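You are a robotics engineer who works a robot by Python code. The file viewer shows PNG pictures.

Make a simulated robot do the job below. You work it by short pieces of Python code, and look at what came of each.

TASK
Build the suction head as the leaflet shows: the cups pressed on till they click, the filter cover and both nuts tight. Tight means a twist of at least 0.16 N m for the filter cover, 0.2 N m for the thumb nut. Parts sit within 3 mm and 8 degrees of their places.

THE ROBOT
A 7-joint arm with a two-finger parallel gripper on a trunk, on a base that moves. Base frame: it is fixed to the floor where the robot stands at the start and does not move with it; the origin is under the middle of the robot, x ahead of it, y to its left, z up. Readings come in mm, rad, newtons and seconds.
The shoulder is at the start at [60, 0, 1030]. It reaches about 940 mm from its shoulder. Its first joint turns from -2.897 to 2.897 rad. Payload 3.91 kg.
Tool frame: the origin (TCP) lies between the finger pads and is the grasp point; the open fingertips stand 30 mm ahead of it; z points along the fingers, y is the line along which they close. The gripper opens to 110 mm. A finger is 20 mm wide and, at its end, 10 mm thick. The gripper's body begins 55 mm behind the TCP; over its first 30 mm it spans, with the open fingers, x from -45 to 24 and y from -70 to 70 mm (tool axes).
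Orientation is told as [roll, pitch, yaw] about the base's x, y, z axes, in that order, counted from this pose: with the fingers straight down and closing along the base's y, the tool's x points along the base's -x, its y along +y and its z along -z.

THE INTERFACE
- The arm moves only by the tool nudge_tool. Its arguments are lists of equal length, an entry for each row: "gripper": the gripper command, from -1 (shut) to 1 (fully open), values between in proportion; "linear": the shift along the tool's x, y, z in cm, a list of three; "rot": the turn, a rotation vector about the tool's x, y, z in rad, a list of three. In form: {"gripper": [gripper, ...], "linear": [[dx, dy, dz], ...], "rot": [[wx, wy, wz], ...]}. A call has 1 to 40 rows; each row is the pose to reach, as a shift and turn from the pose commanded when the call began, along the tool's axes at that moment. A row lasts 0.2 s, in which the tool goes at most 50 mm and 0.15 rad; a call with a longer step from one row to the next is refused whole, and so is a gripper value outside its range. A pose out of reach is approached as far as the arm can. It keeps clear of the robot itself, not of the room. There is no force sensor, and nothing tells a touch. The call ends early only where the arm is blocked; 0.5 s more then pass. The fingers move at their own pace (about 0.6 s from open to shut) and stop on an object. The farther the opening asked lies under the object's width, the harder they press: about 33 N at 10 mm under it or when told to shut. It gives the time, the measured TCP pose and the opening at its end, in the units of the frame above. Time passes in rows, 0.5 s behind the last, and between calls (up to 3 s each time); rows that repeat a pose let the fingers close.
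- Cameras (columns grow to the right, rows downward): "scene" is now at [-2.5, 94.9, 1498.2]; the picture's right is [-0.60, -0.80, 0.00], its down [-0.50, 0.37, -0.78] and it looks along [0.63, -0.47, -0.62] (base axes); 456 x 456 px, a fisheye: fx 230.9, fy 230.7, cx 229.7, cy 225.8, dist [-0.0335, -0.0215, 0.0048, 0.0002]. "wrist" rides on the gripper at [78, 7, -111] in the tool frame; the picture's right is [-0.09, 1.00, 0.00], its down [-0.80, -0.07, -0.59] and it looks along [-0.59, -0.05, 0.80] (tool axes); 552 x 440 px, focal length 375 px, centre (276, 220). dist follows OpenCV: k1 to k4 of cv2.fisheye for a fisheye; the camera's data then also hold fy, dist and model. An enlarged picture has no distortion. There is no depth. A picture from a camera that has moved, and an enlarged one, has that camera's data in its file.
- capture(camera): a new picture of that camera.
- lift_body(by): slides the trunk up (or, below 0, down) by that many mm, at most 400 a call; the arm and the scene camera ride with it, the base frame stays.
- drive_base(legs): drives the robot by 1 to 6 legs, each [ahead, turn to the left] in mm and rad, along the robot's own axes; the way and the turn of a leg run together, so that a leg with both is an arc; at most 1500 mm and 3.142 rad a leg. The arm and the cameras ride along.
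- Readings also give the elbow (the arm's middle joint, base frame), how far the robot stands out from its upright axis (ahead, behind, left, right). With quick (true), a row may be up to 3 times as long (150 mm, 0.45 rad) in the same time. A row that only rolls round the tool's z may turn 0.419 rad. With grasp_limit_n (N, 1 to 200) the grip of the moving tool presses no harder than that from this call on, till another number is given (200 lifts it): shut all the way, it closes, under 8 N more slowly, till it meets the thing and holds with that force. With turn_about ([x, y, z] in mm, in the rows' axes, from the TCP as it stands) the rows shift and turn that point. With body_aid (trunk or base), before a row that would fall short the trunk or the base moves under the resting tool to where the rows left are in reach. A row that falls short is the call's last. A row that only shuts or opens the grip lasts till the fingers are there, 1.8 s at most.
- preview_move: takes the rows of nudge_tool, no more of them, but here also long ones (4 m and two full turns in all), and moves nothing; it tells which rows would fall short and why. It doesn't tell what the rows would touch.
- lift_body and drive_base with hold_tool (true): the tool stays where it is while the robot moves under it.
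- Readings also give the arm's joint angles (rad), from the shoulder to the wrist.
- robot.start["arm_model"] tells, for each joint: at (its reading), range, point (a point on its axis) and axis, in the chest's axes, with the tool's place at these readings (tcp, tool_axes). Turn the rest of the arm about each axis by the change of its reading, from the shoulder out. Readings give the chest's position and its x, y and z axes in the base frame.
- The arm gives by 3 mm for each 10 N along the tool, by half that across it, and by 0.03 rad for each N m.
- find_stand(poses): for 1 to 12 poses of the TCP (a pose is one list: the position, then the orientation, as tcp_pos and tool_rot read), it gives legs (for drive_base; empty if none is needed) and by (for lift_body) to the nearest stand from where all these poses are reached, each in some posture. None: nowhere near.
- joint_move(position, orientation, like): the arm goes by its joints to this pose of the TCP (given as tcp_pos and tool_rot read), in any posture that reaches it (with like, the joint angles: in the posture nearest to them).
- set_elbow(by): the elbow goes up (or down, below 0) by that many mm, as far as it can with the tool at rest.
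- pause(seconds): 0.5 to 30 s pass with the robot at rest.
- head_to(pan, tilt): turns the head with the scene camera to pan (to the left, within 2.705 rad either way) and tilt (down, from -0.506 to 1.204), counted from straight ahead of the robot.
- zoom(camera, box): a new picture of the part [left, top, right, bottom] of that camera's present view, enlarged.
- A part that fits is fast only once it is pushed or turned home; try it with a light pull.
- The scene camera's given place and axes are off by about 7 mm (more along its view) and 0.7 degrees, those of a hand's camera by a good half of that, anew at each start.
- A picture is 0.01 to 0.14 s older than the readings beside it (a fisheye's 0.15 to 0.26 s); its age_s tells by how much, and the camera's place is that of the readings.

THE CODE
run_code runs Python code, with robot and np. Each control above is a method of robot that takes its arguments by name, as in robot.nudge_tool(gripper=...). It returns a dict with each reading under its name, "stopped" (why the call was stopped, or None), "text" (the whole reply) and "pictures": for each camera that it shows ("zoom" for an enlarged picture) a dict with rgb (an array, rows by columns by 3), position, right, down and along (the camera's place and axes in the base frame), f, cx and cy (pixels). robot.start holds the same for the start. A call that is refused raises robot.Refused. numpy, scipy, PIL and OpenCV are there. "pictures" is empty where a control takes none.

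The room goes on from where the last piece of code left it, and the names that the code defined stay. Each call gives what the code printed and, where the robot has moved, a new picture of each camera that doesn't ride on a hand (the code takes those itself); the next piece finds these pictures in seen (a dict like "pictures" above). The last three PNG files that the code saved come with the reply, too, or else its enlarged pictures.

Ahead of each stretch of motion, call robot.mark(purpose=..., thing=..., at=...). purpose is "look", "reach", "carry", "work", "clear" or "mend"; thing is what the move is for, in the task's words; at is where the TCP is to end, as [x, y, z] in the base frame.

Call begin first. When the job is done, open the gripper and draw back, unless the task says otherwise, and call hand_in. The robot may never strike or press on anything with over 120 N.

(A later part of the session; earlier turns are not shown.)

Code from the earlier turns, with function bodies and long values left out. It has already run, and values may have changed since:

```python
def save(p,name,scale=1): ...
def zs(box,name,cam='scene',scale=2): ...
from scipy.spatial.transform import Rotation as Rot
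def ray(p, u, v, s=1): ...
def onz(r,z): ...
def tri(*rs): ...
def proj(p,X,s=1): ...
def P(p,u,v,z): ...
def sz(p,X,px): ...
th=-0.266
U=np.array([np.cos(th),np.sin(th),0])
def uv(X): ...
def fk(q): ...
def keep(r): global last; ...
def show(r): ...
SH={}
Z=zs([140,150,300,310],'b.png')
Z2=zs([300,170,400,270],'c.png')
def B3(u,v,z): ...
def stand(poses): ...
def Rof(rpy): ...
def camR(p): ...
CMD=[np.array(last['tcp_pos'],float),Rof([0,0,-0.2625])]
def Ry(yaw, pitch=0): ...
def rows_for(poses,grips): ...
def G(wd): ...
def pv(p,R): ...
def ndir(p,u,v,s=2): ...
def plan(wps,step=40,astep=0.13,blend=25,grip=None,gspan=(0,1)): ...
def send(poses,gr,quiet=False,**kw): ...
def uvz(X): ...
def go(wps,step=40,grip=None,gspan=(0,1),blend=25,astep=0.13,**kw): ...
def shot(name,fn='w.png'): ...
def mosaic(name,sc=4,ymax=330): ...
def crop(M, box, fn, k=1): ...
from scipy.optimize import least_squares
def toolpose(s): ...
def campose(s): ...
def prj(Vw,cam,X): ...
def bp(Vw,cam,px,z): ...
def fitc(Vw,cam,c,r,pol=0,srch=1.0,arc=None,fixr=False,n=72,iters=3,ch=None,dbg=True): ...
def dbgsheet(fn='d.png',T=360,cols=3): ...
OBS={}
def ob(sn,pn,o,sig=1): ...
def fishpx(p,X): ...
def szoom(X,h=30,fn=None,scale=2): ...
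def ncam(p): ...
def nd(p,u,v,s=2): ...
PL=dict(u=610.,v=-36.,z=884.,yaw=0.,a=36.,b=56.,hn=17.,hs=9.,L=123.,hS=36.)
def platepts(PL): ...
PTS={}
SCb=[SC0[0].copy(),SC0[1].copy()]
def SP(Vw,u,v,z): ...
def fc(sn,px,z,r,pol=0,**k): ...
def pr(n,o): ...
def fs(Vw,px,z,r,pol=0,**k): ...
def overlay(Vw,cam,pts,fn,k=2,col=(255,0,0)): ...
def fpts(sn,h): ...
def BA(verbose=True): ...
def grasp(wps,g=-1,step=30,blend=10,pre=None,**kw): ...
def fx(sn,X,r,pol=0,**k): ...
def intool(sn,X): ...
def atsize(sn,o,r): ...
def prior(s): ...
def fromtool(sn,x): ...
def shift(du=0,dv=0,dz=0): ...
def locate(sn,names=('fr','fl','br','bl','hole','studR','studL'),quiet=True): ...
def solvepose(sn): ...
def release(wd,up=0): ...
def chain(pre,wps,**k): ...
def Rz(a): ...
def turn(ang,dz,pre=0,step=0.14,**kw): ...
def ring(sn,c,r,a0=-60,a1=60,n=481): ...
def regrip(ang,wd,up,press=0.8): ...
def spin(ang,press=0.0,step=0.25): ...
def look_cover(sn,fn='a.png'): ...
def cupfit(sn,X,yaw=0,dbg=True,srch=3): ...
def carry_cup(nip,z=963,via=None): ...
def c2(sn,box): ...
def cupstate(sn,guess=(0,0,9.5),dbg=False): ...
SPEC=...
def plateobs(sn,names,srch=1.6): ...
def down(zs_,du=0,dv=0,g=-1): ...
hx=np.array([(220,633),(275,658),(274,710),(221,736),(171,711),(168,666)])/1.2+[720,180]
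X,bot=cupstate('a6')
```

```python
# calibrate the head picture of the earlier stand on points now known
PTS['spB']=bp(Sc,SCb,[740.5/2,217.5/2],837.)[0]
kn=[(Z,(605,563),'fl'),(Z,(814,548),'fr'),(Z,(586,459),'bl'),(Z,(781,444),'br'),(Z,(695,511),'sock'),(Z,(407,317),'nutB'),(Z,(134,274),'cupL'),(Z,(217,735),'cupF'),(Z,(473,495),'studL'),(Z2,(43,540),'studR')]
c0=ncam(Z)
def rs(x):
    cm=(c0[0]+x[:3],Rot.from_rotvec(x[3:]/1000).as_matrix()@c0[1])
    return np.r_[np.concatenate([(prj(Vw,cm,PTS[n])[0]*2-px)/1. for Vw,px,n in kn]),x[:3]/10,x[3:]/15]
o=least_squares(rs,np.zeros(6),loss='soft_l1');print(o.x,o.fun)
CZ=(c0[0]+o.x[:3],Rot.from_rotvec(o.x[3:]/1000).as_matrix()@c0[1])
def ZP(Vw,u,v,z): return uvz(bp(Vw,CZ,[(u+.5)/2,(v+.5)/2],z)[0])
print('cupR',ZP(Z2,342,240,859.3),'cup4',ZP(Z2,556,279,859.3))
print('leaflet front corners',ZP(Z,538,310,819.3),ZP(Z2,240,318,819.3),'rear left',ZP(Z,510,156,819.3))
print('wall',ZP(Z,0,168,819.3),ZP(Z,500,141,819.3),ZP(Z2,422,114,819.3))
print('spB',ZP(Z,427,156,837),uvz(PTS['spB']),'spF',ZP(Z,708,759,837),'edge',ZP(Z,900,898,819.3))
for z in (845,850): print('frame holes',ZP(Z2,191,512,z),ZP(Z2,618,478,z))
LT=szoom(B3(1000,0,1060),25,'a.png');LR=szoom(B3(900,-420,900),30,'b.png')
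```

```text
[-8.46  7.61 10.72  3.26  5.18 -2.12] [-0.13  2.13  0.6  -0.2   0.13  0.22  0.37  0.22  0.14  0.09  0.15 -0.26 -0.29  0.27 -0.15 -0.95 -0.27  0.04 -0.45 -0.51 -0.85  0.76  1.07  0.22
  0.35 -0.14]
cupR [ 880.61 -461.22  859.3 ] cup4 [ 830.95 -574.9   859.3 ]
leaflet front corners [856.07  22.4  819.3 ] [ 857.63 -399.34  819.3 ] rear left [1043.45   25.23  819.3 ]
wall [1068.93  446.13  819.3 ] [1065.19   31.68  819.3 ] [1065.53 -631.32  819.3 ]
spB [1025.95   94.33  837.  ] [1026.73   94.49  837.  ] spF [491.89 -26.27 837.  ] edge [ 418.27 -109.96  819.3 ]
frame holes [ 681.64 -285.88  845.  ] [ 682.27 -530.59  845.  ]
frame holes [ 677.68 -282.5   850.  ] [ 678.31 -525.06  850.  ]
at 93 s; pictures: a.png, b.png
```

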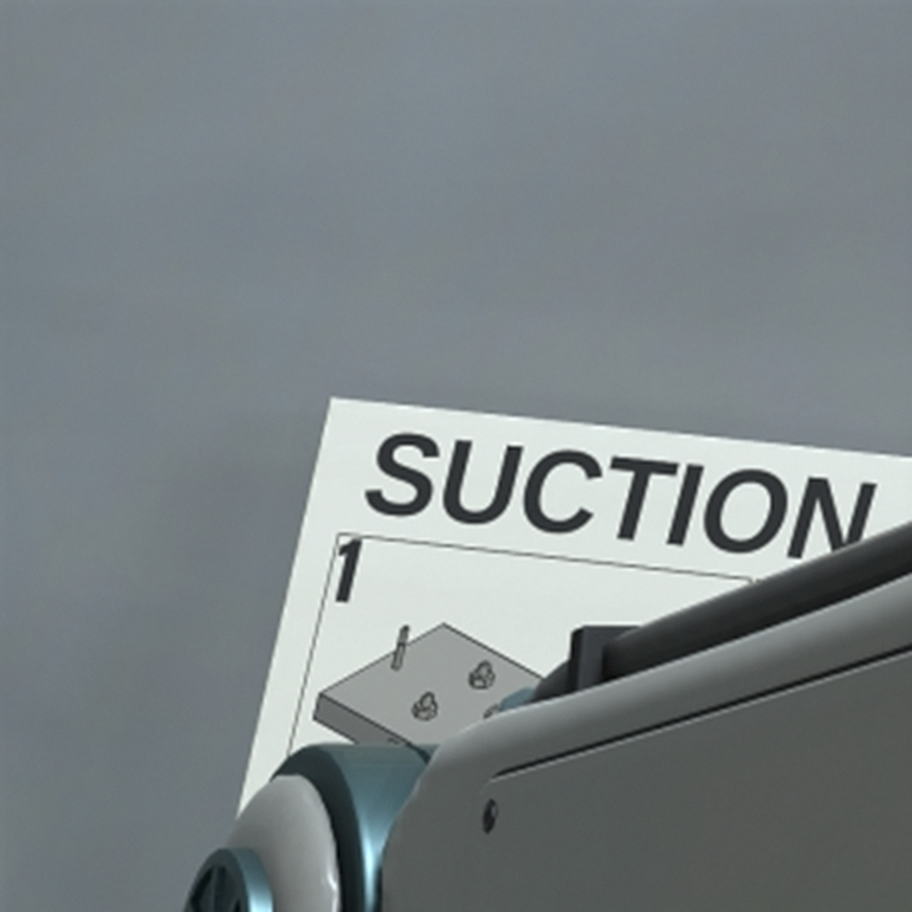

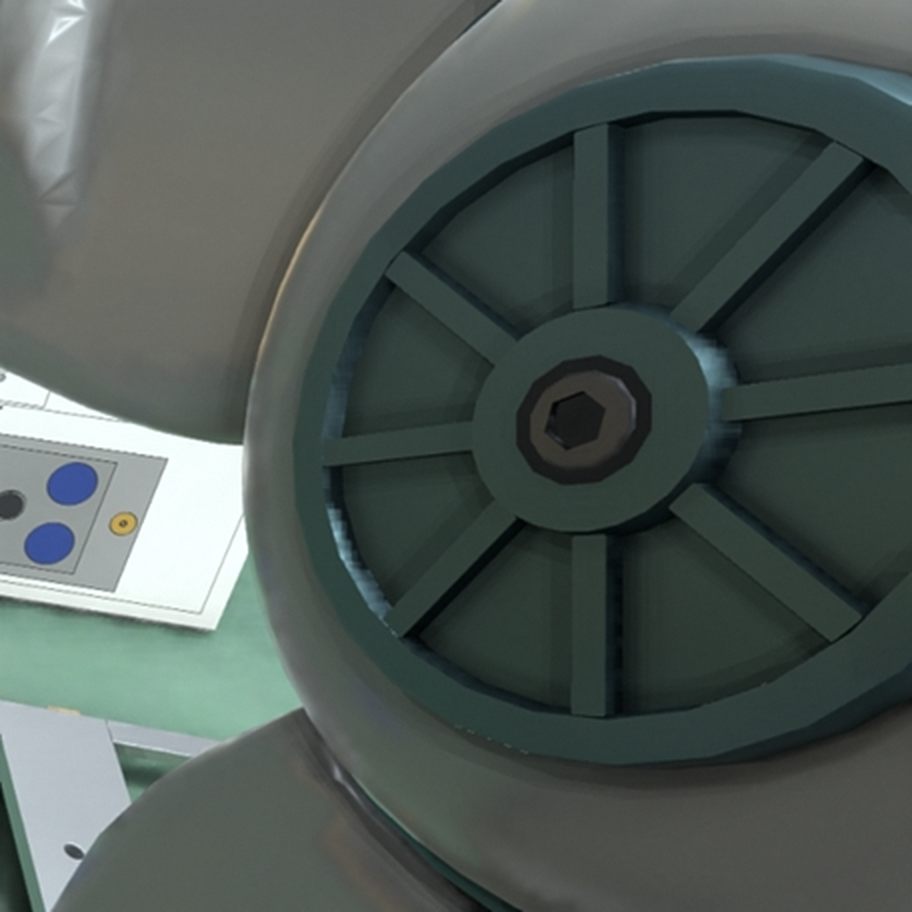

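```python
for z in [1000,1030,1050,1070,1090]: print(SP(LT,331,397,z))
print(SP(LR,215,629,819.3))
PTS['cupR']=B3(880.6,-461.2,859.3);PTS['cup4']=B3(831,-574.9,859.3);PTS['spF']=B3(491.9,-26.3,837)
ch=np.array(last['chest position']);Sh=ch+np.array(last['chest axes']).T@[60,0,0];print('shoulder',uvz(Sh))
for n in ['cupR','cup4']:
    for z in (869,900,940): print(n,z,np.linalg.norm(PTS[n]*[1,1,0]+[0,0,z+205]-Sh))
for yaw,pit in [(0,0),(-.6,0),(-.7,.15),(-.7,.25)]:
    print(yaw,pit,pv(B3(880.6,-461.2,869),Ry(yaw,pit)),'|',pv(B3(831,-574.9,869),Ry(yaw,pit)))
```

```text
[1205.35    3.97 1000.  ]
[1132.99   11.57 1030.  ]
[1084.75   16.64 1050.  ]
[1036.51   21.71 1070.  ]
[ 988.27   26.77 1090.  ]
[ 863.5  -401.95  819.3 ]
shoulder [283.74 -64.8  950.19]
cupR 869 727.1160492500235
cupR 900 733.0314407151732
cupR 940 742.5092949431424
cup4 869 758.2996599269565
cup4 900 763.9736371402731
cup4 940 773.07223352371
0 0 every row is in reach | would fall short: row 1 (row 1: the arm is stretched; short by 28.0 mm and 0.0 rad; no clear posture reaches the last pose from here; it does with the base 100.0 mm ahead and 0.0 to the left and the trunk moved by 150.0; it does with the tool turned by [-0.14, -0.506, 0.0] rad about the base axes; with body_aid the robot looks for a place from which the rows are in reach)
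-0.6 0 every row is in reach | would fall short: row 1 (row 1: the arm is stretched; short by 28.0 mm and 0.017 rad; no clear posture reaches the last pose from here; it does with the base 100.0 mm ahead and 0.0 to the left and the trunk moved by 150.0; it does with the tool turned by [-0.401, -0.332, 0.0] rad about the base axes; with body_aid the robot looks for a place from which the rows are in reach)
-0.7 0.15 every row is in reach | every row is in reach
-0.7 0.25 every row is in reach | every row is in reach
at 93 s; pictures: scene
```

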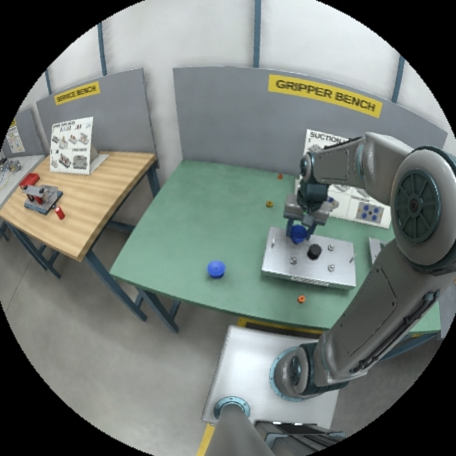

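```python
PTS['cup_bl']=SH['a6']['cup'][0].copy();SPEC['cup_bl']=(25,0,'far')
c=uvz(CMD[0])
robot.mark(purpose='clear',thing='cup',at=list(B3(c[0],c[1],985)))
R4=Ry(-0.55,0.28)
def at(X,R,tz): return (X-R@np.array([0,0,tz]),R)
pre=release(68,up=-2)
wps=[(B3(c[0],c[1],985),Ry(0)),(B3(c[0]+15,c[1]-50,1000),Ry(-.05,.03)),(B3(770,-480,965),Ry(-.5,.25)),at(PTS['cup4'],R4,68),at(PTS['cup4'],R4,48)]
poses,gr=chain(pre,wps,blend=18);poses+=[at(PTS['cup4'],R4,44),at(PTS['cup4'],R4,43)];gr+=gr[-1:]*2
print(len(poses),robot.preview_move(**rows_for(poses,gr))['text'])
send(poses[:4],gr[:4]) if False else None
robot.mark(purpose='reach',thing='cup',at=list(at(PTS['cup4'],R4,9.5)[0]))
send(poses,gr)
s=shot('b1');M=mosaic('b1')
X,bot=cupstate('b1',intool('b1',PTS['cup4']),dbg=True);dbgsheet()
```

```text
23 every row is in reach
t 98.2 cmd [ 820.87 -568.69  900.63] err [ 1.77 -0.06  1.27] rot mrad [-1.6 -2.6 -4. ] w 67.8 q [0.656, 0.967, -0.295, 0.846, 0.347, 1.089, -0.358] trunk 950.6
b1 lip [ 828.21 -570.86  864.2 ] tool [ 4.83  1.53 37.88] inl 0.54 | bellows off [-0.42  0.31] inl 0.35 hole off [ 0.36 -0.53] r 3.834 | bottom [ 827.51 -570.35  824.2 ]
at 98 s; pictures: scene, w.png, d.png
```

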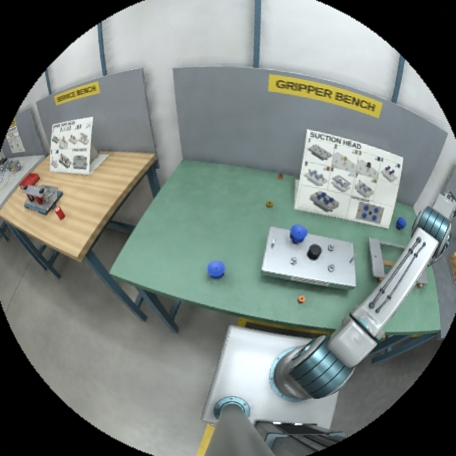

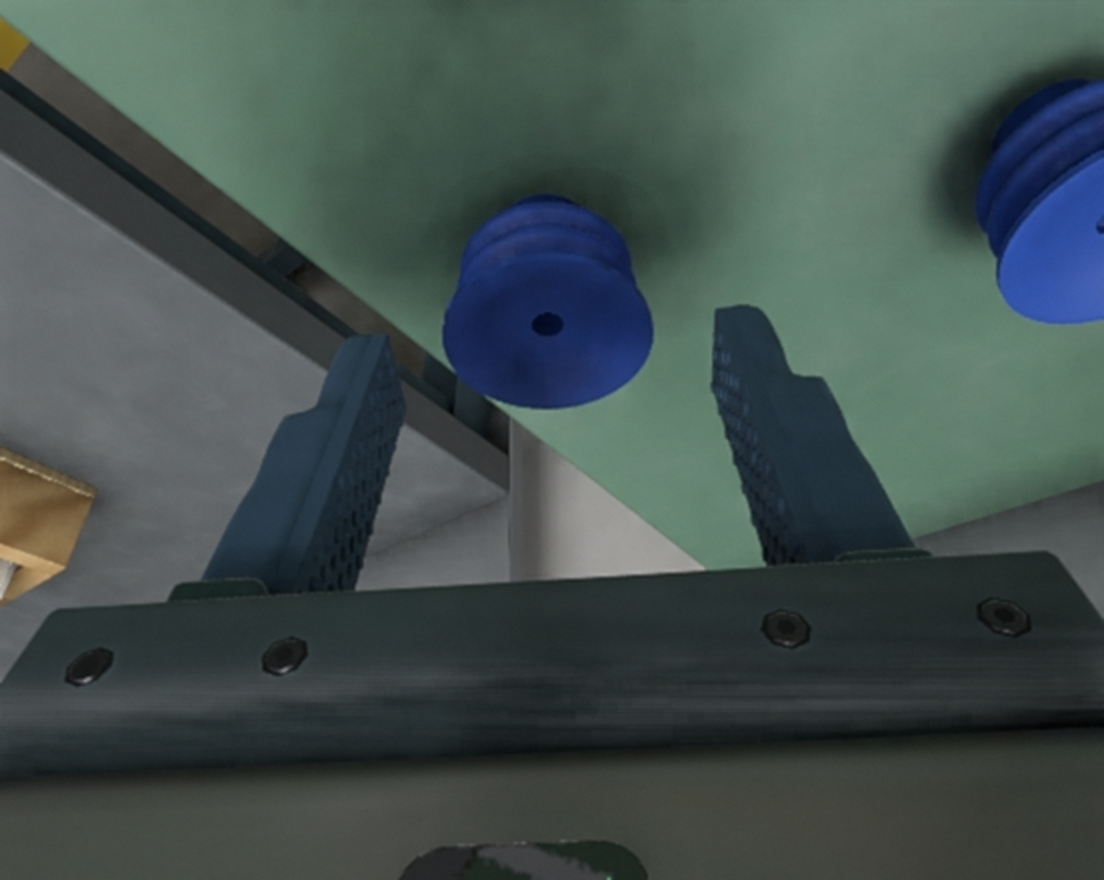

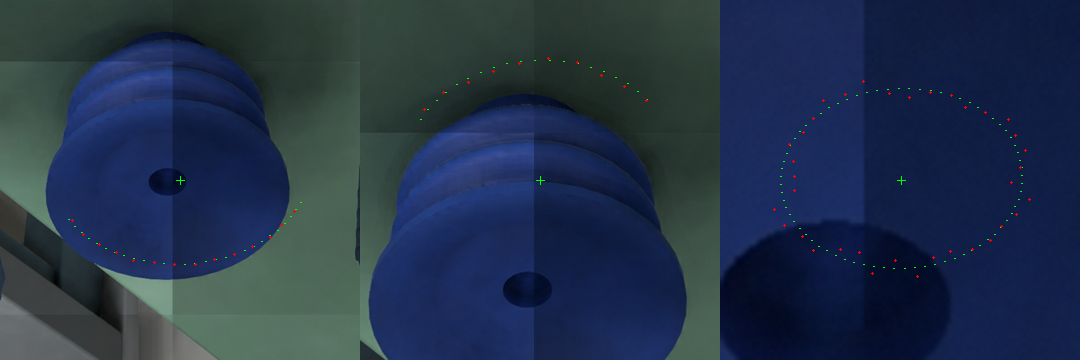

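```python
def cupseed(sn,px,z=853.4):
    s=SH[sn];return intool(sn,bp(s['M'],campose(s),(np.array(px)+.5)*2,z)[0]+[0,0,5.93])
X,bot=cupstate('b1',cupseed('b1',(547,324)),dbg=True)
o=fc('b1',(1090,235),859.3,25,0,srch=5,arc=(-120,-20),fixr=True);pr('cupR',o)
dbgsheet(cols=4,T=270)
FR=szoom(B3(680,-330,847),22,'b.png')
```

```text
b1 lip [ 834.33 -578.46  860.7 ] tool [-3.04 -1.72 43.81] inl 0.96 | bellows off [0.16 0.02] inl 0.95 hole off [ 0.13 -0.01] r 3.949 | bottom [ 834.59 -578.43  820.7 ]
cupR [ 885.98 -463.98  859.3 ] d=50.00 med=0.03 inl=0.75
at 98 s; pictures: d.png, b.png
```

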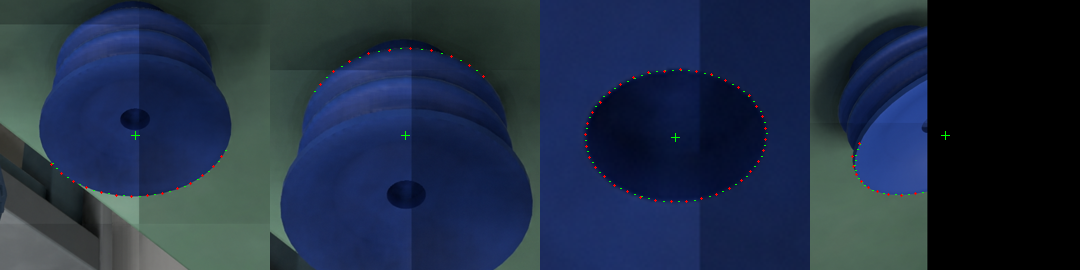

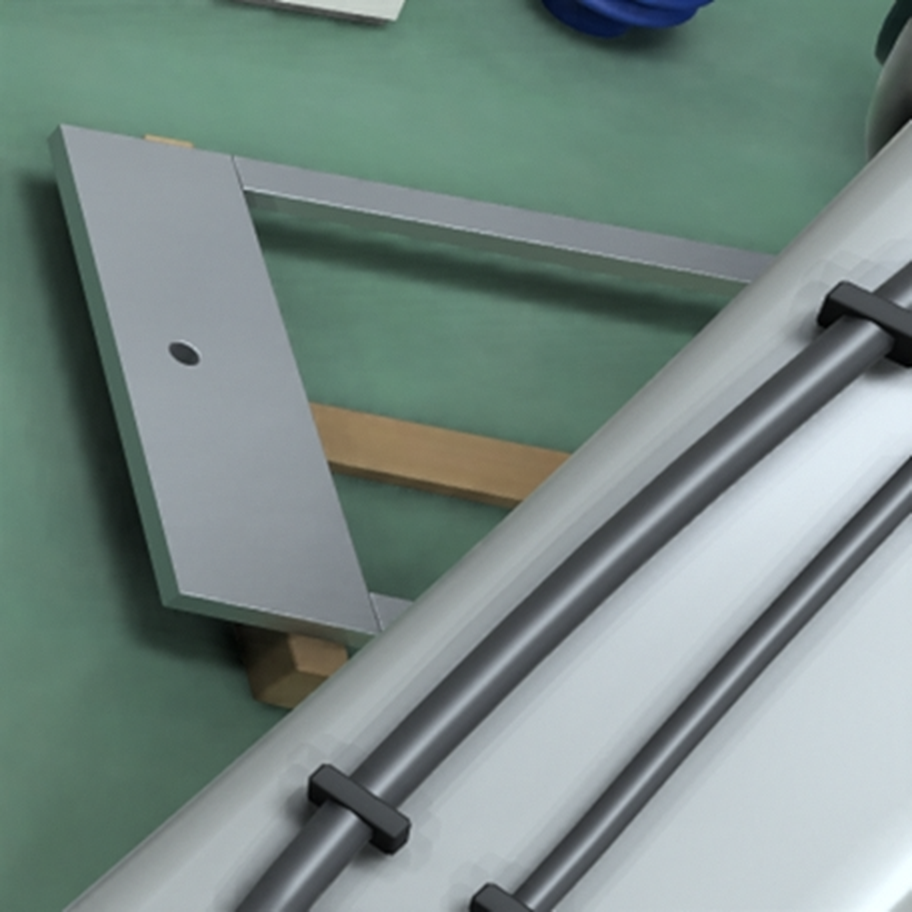

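```python
PTS['cupR']=B3(884.5,-463,859.3)
def tshift(x,y,z): return CMD[0]+CMD[1]@np.array([x,y,z],float)
R=CMD[1].copy()
grasp([(tshift(-3.8,-1.5,13),R),(tshift(-3.8,-1.5,34),R)],step=18,blend=5)
s=shot('b2');M=mosaic('b2')
X,bot=cupstate('b2')
```

```text
t 100.2 cmd [ 831.21 -576.79  869.  ] err [ 0.4  -2.06  0.4 ] rot mrad [-1.  -1.7 -4. ] w 47.5 q [0.667, 1.04, -0.286, 0.789, 0.353, 1.072, -0.353] trunk 950.6
b2 lip [ 834.93 -580.58  859.68] tool [-0.94 -0.1  10.43] inl 1.00 | bellows off [-0.27  0.25] inl 0.95 hole off [-0.04  0.03] r 3.968 | bottom [ 834.49 -580.16  819.68]
at 100 s; pictures: scene, w.png
```

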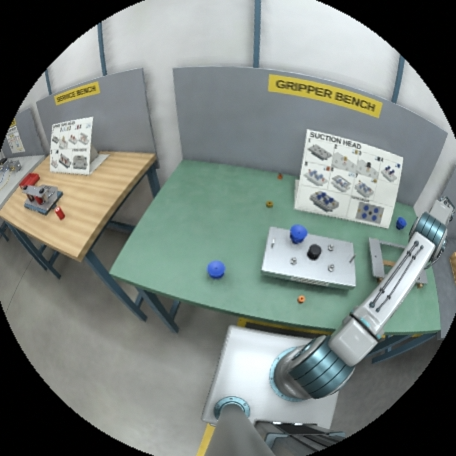

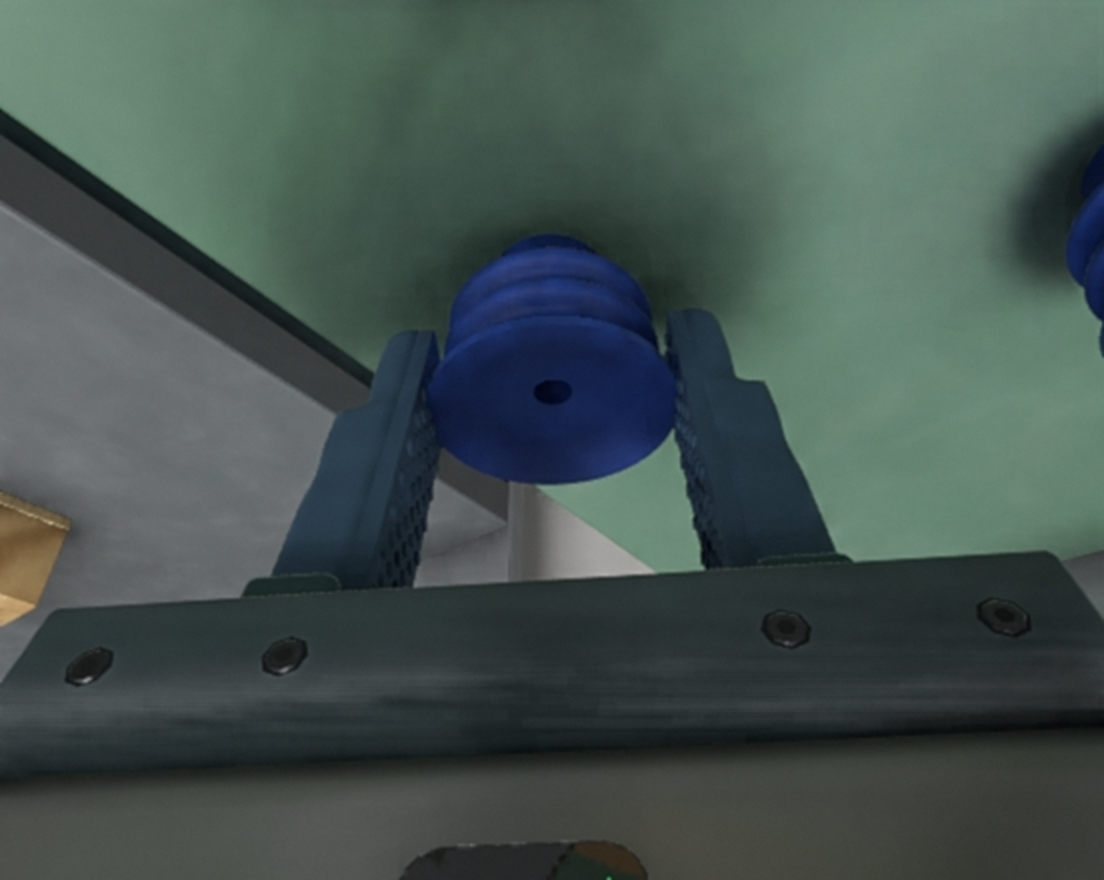

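```python
def carry(sn,bt,target,yaw0,yaw1,pitch,thing,clear=948,h=13,lift=60,extra=None):
    """bt: the held part's reference point in the tool frame; bring it h above target"""
    b0=uvz(CMD[0]+CMD[1]@bt);n=uvz(target);d=(n-b0)[:2];Ld=np.linalg.norm(d);d/=Ld
    def W(u,v,z,f):
        R=Ry(yaw0+(yaw1-yaw0)*f,pitch);return (B3(u,v,z)-R@bt,R)
    k=min(150,Ld*0.55)
    wps=[W(b0[0]+8*d[0],b0[1]+8*d[1],b0[2]+lift,0.03)]+(extra(W) if extra else [])+[W(n[0]-k*d[0],n[1]-k*d[1],clear,.75),W(n[0]-20*d[0],n[1]-20*d[1],clear,1),W(n[0],n[1],max(clear-12,n[2]+h+8),1),W(n[0],n[1],n[2]+h+6,1)]
    poses,gr=plan(wps,blend=18);poses+=[W(n[0],n[1],n[2]+h+2,1),W(n[0],n[1],n[2]+h,1)];gr+=[-1,-1]
    t=robot.preview_move(**rows_for(poses,gr))['text']
    if t!='every row is in reach': print(t);return None
    robot.mark(purpose='carry',thing=thing,at=list(W(*n,1)[0]))
    return send(poses,gr)
bt=intool('b2',bot);print(bt)
carry('b2',bt,PTS['br'],-0.55,0,0.28,'cup')
s=shot('b3');M=mosaic('b3');locate('b3',('studR','covtop','cup_bl','fr'))
X,bot=cupstate('b3',(-.9,-.1,10.4));print('bottom - nipple',uvz(bot-PTS['br']))
Sz=szoom(PTS['br']+[0,0,15],16,'b.png')
```

```text
[10.76 -0.01 48.68]
t 104.2 cmd [643.47 -92.34 964.26] err [0.26 1.46 0.74] rot mrad [ 0. -1.  1.] w 47.5 q [0.072, -0.112, -0.017, 2.295, 0.035, 0.679, -0.112] trunk 950.5
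studR covtop b3 n 2 cost 0.5 pose [643.43 -91.54 964.86] pose-cmd [-0.04  0.8   0.59] [-0.12 -0.85  1.9 ]
b3 lip [646.91 -91.63 955.26] tool [-0.68 -0.1  10.18] inl 0.93 | bellows off [-0.04  0.02] inl 1.00 hole off [0.04 0.01] r 3.963 | bottom [646.85 -91.6  915.26]
bottom - nipple [ 0.26  0.75 13.76]
at 104 s; pictures: scene, w.png, b.png
```

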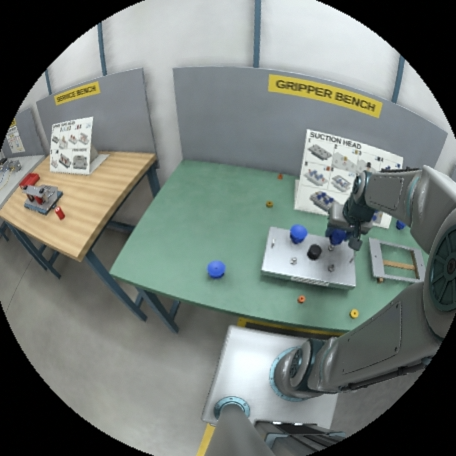

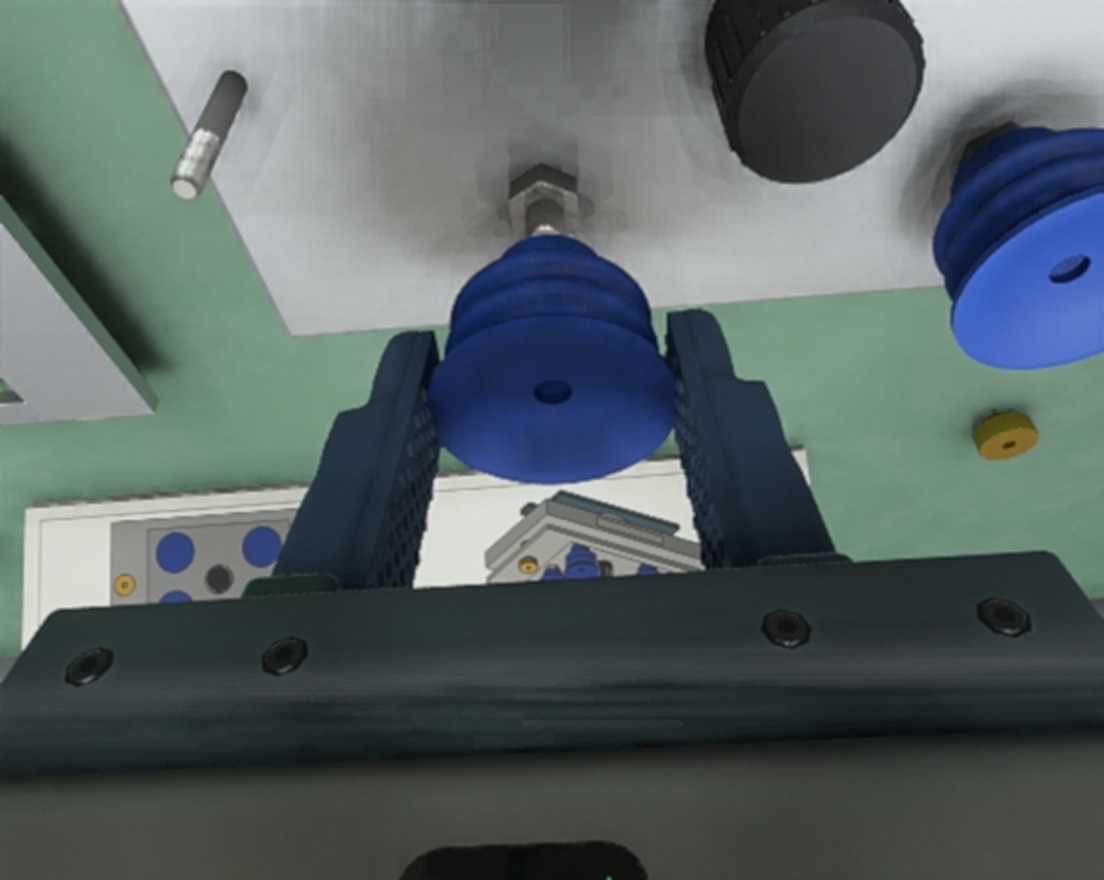

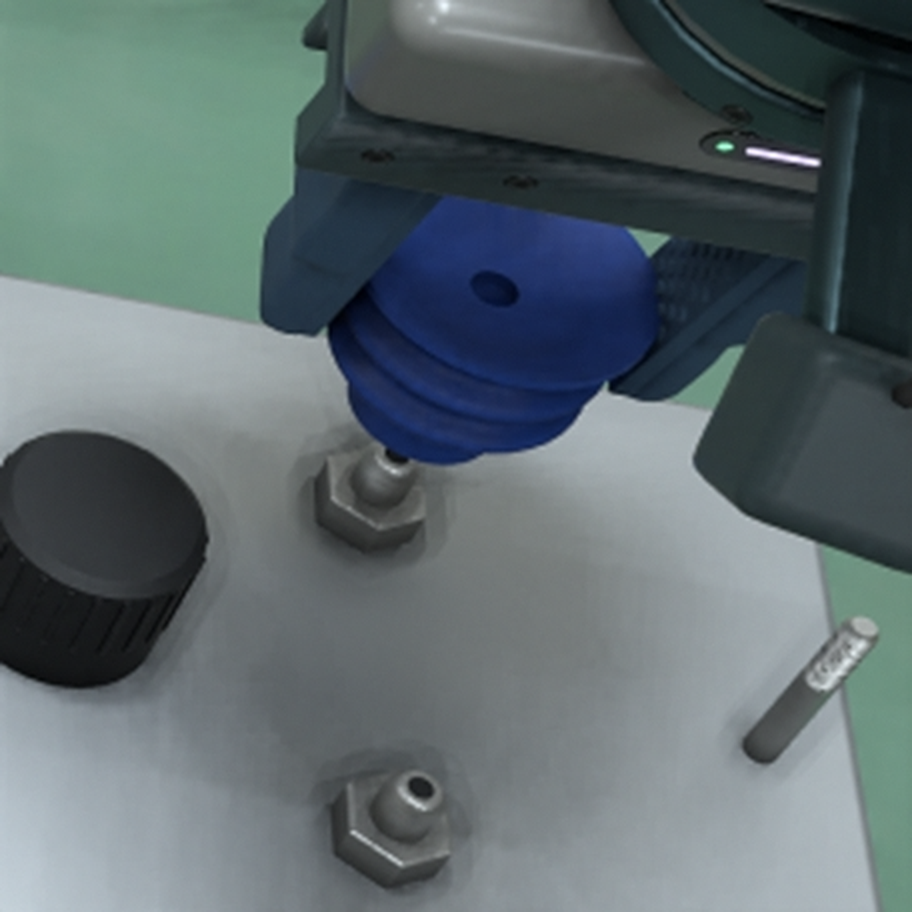

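```python
def press_cup(nip,off,pitch=0,k=(1,0.75)):
    du,dv=-off[0]*k[0],-off[1]*k[1];h=off[2];seat=h+10.4;R=CMD[1].copy();cpl=0.5*np.sin(pitch)*np.cos(pitch)
    zs_=[h*.4,h-3,h,h+3,h+6.5,seat,seat+3,seat+6,seat+9,seat+9,seat+3,seat-1,seat-2.4,seat-2.4]
    robot.mark(purpose='work',thing='cup',at=list(shift(du,dv,-seat)))
    return send([(shift(du+cpl*max(z-seat,0),dv,-z),R) for z in zs_],[-1]*len(zs_))
press_cup('br',uvz(bot-PTS['br']),0.28)
s=shot('b4');M=mosaic('b4');locate('b4',('studR','covtop','cup_bl','fr'))
X,bot=cupstate('b4',(-.9,-.1,10.4));print('bottom - nipple',uvz(bot-PTS['br']),'over plate',bot[2]-PL['z'])
Sz=szoom(PTS['br']+[0,0,15],16,'b.png')
```

```text
t 107.2 cmd [643.21 -92.9  942.5 ] err [0.79 1.38 1.3 ] rot mrad [ 0. -3.  1.] w 47.2 q [0.072, -0.079, -0.021, 2.332, 0.04, 0.607, -0.12] trunk 950.6
studR covtop b4 n 2 cost 1.1 pose [643.61 -92.31 943.88] pose-cmd [0.4  0.59 1.38] [ 0.14 -2.93  1.64]
b4 lip [646.33 -92.35 936.23] tool [-0.47 -0.04  8.11] inl 1.00 | bellows off [ 0.14 -0.02] inl 0.79 hole off [ 0.19 -0.04] r 3.946 | bottom [646.55 -92.38 896.23]
bottom - nipple [-0.03 -0.03 -5.28] over plate 12.612180279708241
at 107 s; pictures: scene, w.png, b.png
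```

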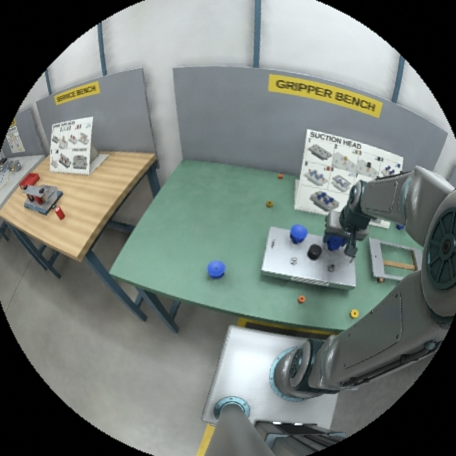

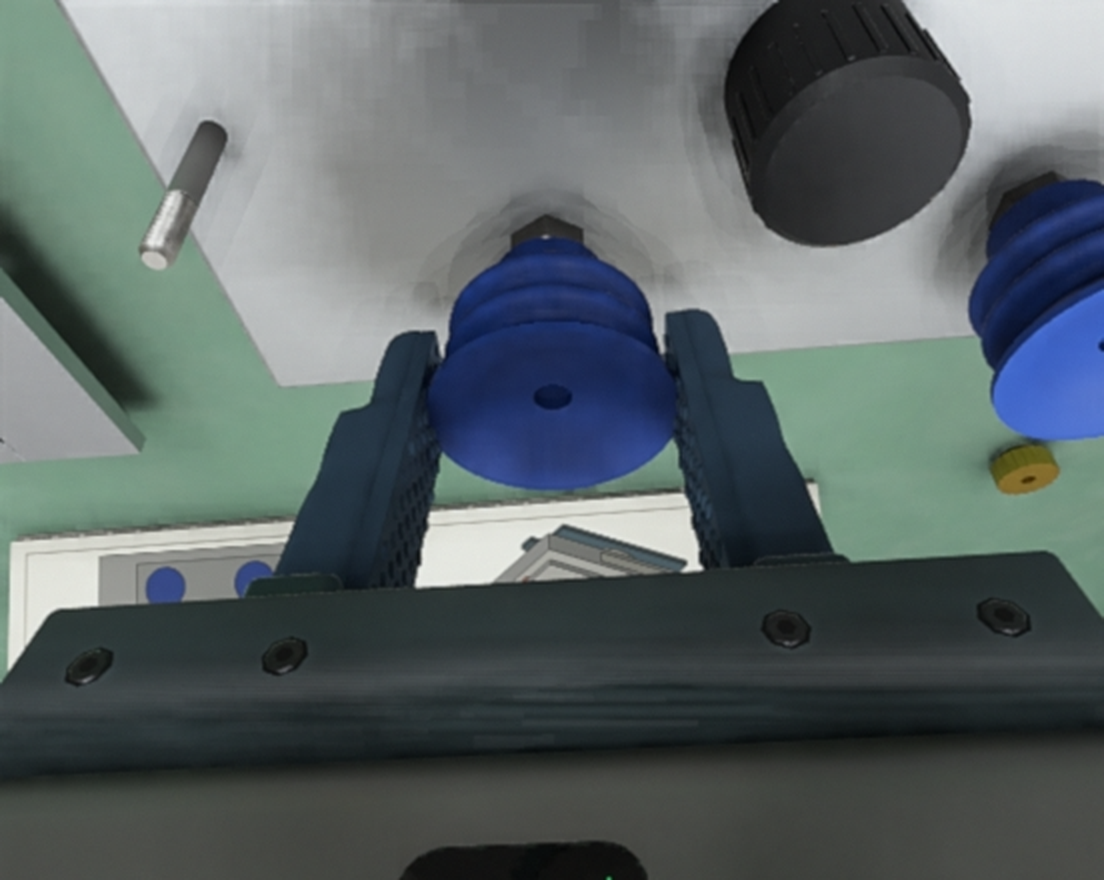

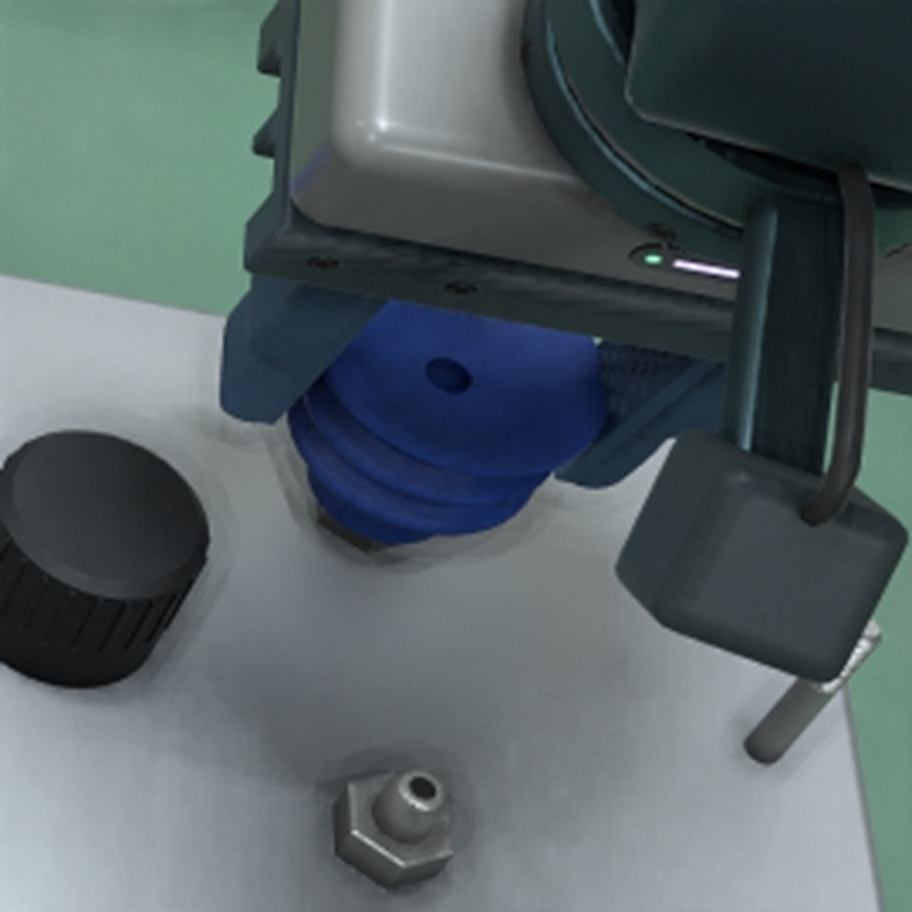

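```python
robot.mark(purpose='work',thing='cup',at=list(shift(0,0,-4)))
R=CMD[1].copy()
send([(shift(0.13*z,0,-z),R) for z in [3,6,9,12,12]],[-1]*5)
s=shot('b5',None);M=mosaic('b5');locate('b5',('studR','covtop','cup_bl','fr'))
X,bot=cupstate('b5',(-.5,-.1,8));print('bottom - nipple',uvz(bot-PTS['br']),'over plate',bot[2]-PL['z'])
crop(M,[380,150,730,500],'a.png',1.3)
```

```text
t 108.3 cmd [644.77 -92.9  930.5 ] err [-0.63 -0.25  7.4 ] rot mrad [-1.9 -8.  -3.6] w 47.2 q [0.072, -0.068, -0.021, 2.34, 0.042, 0.583, -0.119] trunk 949.7
studR covtop b5 n 2 cost 1.3 pose [643.56 -92.24 939.12] pose-cmd [-1.22  0.66  8.62] [-1.37 -7.88 -1.39]
b5 lip [646.86 -92.37 931.3 ] tool [-0.95 -0.12  8.43] inl 1.00 | bellows off [-0.19  0.03] inl 0.81 hole off [-0.04  0.02] r 3.967 | bottom [646.54 -92.33 891.3 ]
bottom - nipple [ -0.05   0.02 -10.2 ] over plate 7.689817103398013
at 108 s; pictures: scene, a.png
```

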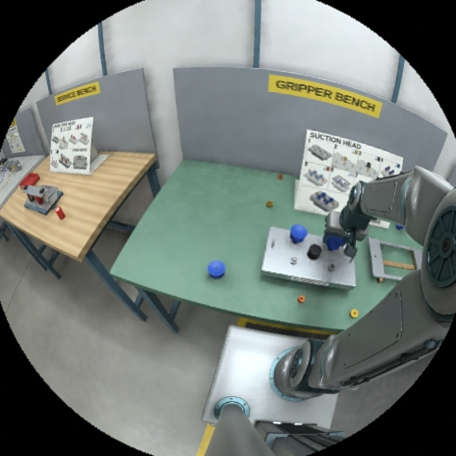

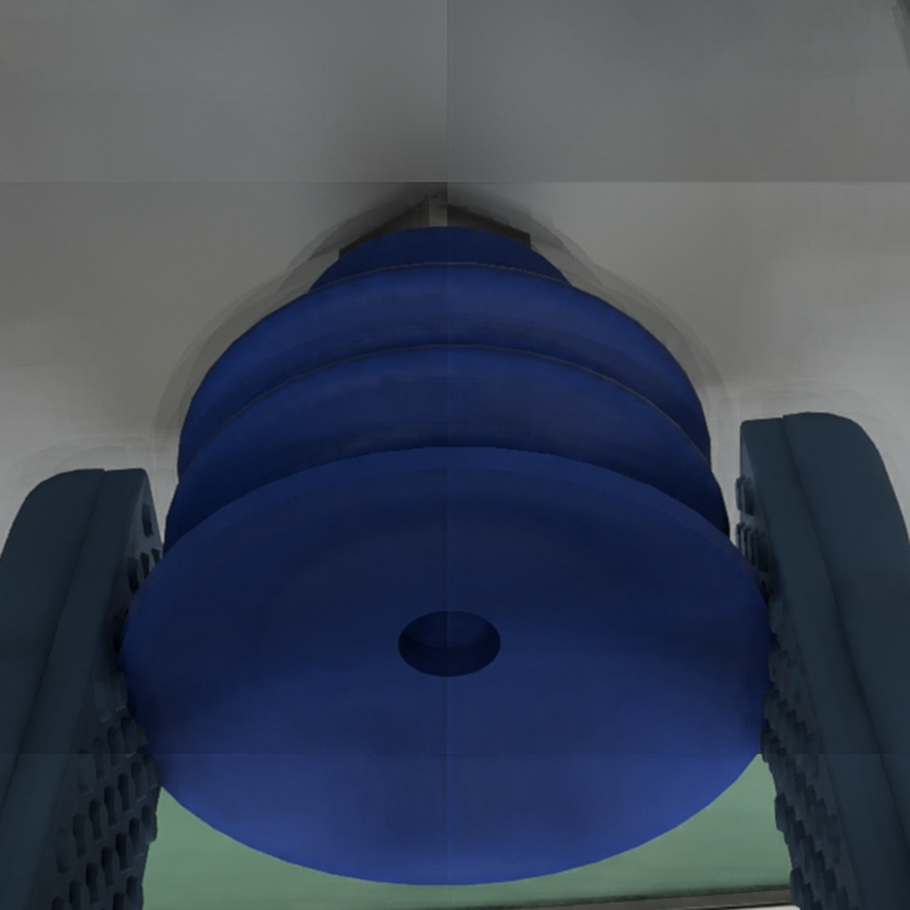

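```python
def pull(sn,mm=1.4):
    p=toolpose(SH[sn])[0];c=CMD[0].copy();R=CMD[1].copy()
    t=c.copy();t[2]=p[2]+mm;t+=U*((p-c)@U-0.1)
    return send([(c+(t-c)*f,R) for f in (.5,.85,1,1)],[-1]*4)
pull('b5')
s=shot('b6',None);M=mosaic('b6');locate('b6',('studR','covtop','cup_bl','fr'))
X,bot=cupstate('b6',(-.9,-.1,8.4));print('bottom - nipple',uvz(bot-PTS['br']),'over plate',bot[2]-PL['z'])
Sz=szoom(PTS['br']+[0,0,15],16,'b.png')
```

```text
t 109.2 cmd [643.46 -92.9  940.52] err [ 0.78 -0.22 -2.52] rot mrad [-2.9 -2.  -1.8] w 46.8 q [0.072, -0.073, -0.019, 2.34, 0.038, 0.592, -0.115] trunk 951.8
studR covtop b6 n 2 cost 0.5 pose [643.63 -92.27 939.15] pose-cmd [ 0.17  0.63 -1.37] [-1.4  -2.69 -1.05]
b6 lip [646.83 -92.37 931.32] tool [-0.89 -0.09  8.41] inl 1.00 | bellows off [-0.16  0.01] inl 0.88 hole off [-0.   -0.01] r 3.965 | bottom [646.56 -92.36 891.32]
bottom - nipple [ -0.03  -0.01 -10.18] over plate 7.708942435976496
at 109 s; pictures: scene, b.png
```

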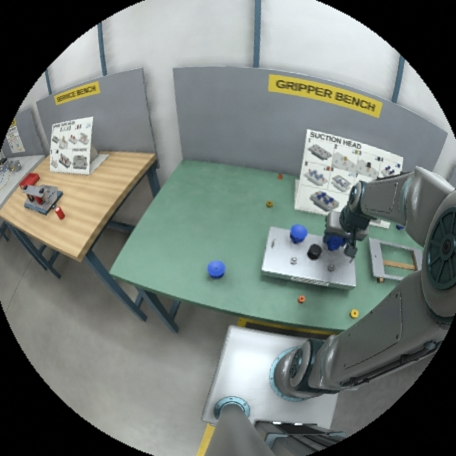

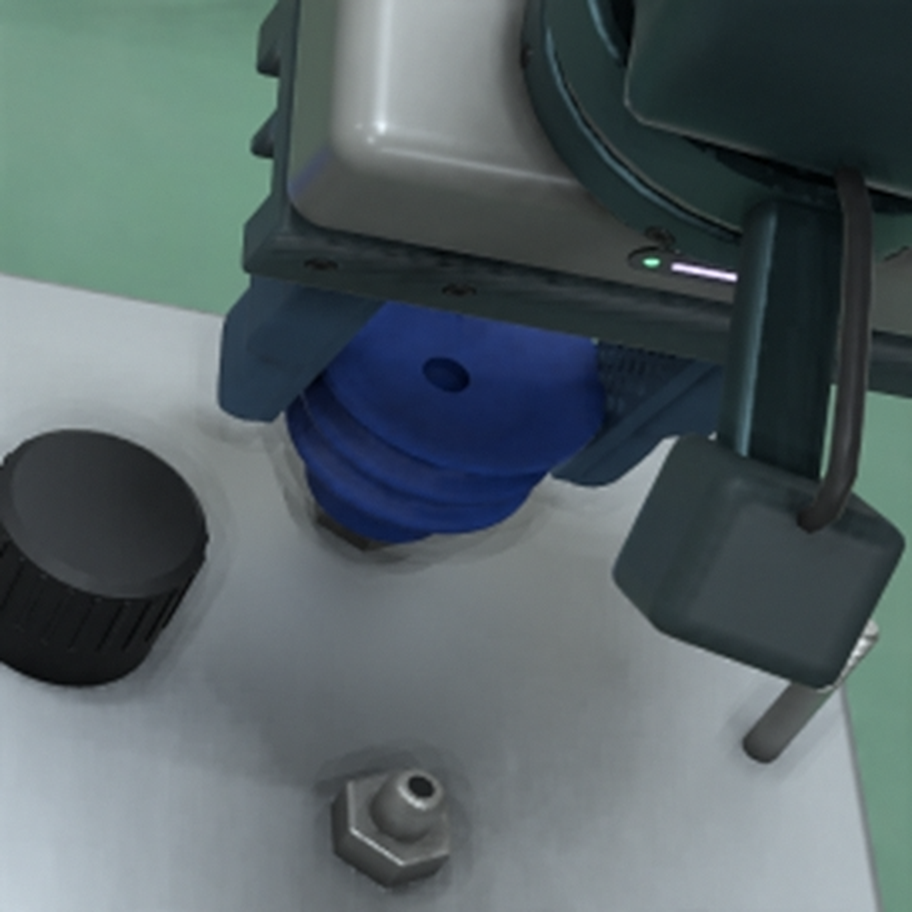

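```python
down([-0.8,-0.8])
s=shot('b7',None);M=mosaic('b7');locate('b7',('studR','covtop','cup_bl','fr'))
X,bot=cupstate('b7',(-.9,-.1,8.4));print('bottom - nipple',uvz(bot-PTS['br']),'over plate',bot[2]-PL['z'])
crop(M,[380,150,730,500],'a.png',1.0)
```

```text
t 109.7 cmd [643.46 -92.9  941.32] err [ 0.78 -0.22 -3.32] rot mrad [-2.9 -2.  -1.8] w 46.8 q [0.072, -0.072, -0.019, 2.34, 0.038, 0.592, -0.115] trunk 952.0
studR covtop b7 n 2 cost 0.3 pose [643.63 -92.27 939.17] pose-cmd [ 0.17  0.64 -2.15] [-1.68 -1.95 -0.73]
b7 lip [646.89 -92.38 931.32] tool [-0.95 -0.1   8.45] inl 1.00 | bellows off [-0.33  0.15] inl 0.89 hole off [-0.04 -0.  ] r 3.966 | bottom [646.35 -92.14 891.32]
bottom - nipple [ -0.24   0.22 -10.18] over plate 7.705061036448342
at 110 s; pictures: scene, a.png
```

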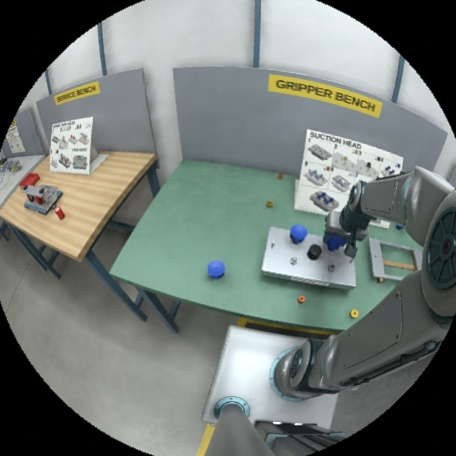

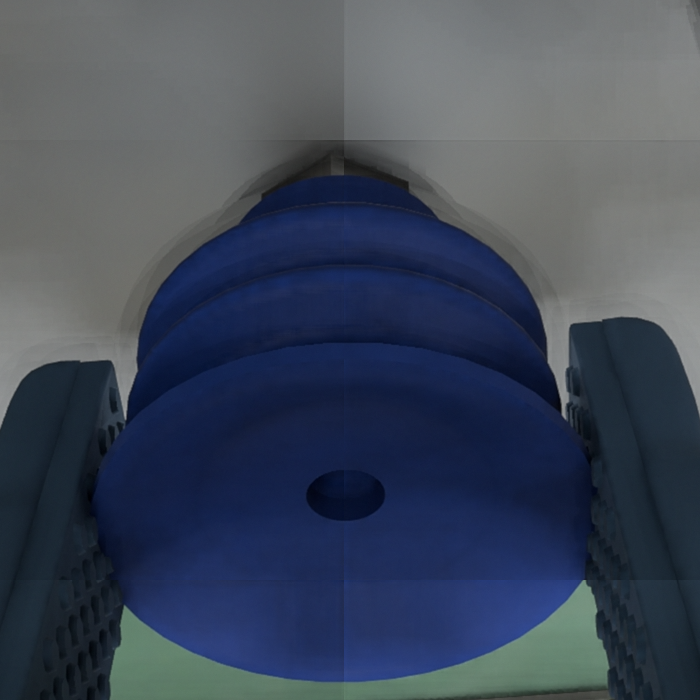

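```python
PTS['cup_br']=SH['b6']['cup'][0].copy();SPEC['cup_br']=(25,0,'far')
c=uvz(CMD[0]);RR=Ry(0,0.15)
robot.mark(purpose='reach',thing='cup',at=list(at(PTS['cupR'],RR,9.5)[0]))
pre=release(66,up=-2.2)
wps=[(B3(c[0]-6,c[1],985),Ry(0,.27)),(B3(c[0]+20,c[1]-50,995),Ry(0,.25)),(B3(830,-440,950),Ry(0,.16)),at(PTS['cupR'],RR,66),at(PTS['cupR'],RR,48)]
poses,gr=chain(pre,wps,blend=16);poses+=[at(PTS['cupR'],RR,44),at(PTS['cupR'],RR,43)];gr+=gr[-1:]*2
t=robot.preview_move(**rows_for(poses,gr))['text'];print(len(poses),t)
if t=='every row is in reach':
    send(poses,gr)
    s=shot('d1');M=mosaic('d1')
    X,bot=cupstate('d1',intool('d1',PTS['cupR']),dbg=True);dbgsheet()
```

```text
19 every row is in reach
t 114.0 cmd [ 878.07 -463.    901.82] err [0.74 0.03 0.38] rot mrad [ 4.  -5.   1.6] w 66.0 q [0.546, 0.991, -0.204, 0.761, 0.278, 1.286, -0.71] trunk 952.1
d1 lip [ 885.38 -464.2   859.36] tool [ 0.06 -1.42 44.42] inl 1.00 | bellows off [-0.26 -0.05] inl 1.00 hole off [-0.09 -0.01] r 3.970 | bottom [ 884.94 -464.29  819.36]
at 114 s; pictures: scene, w.png, d.png
```

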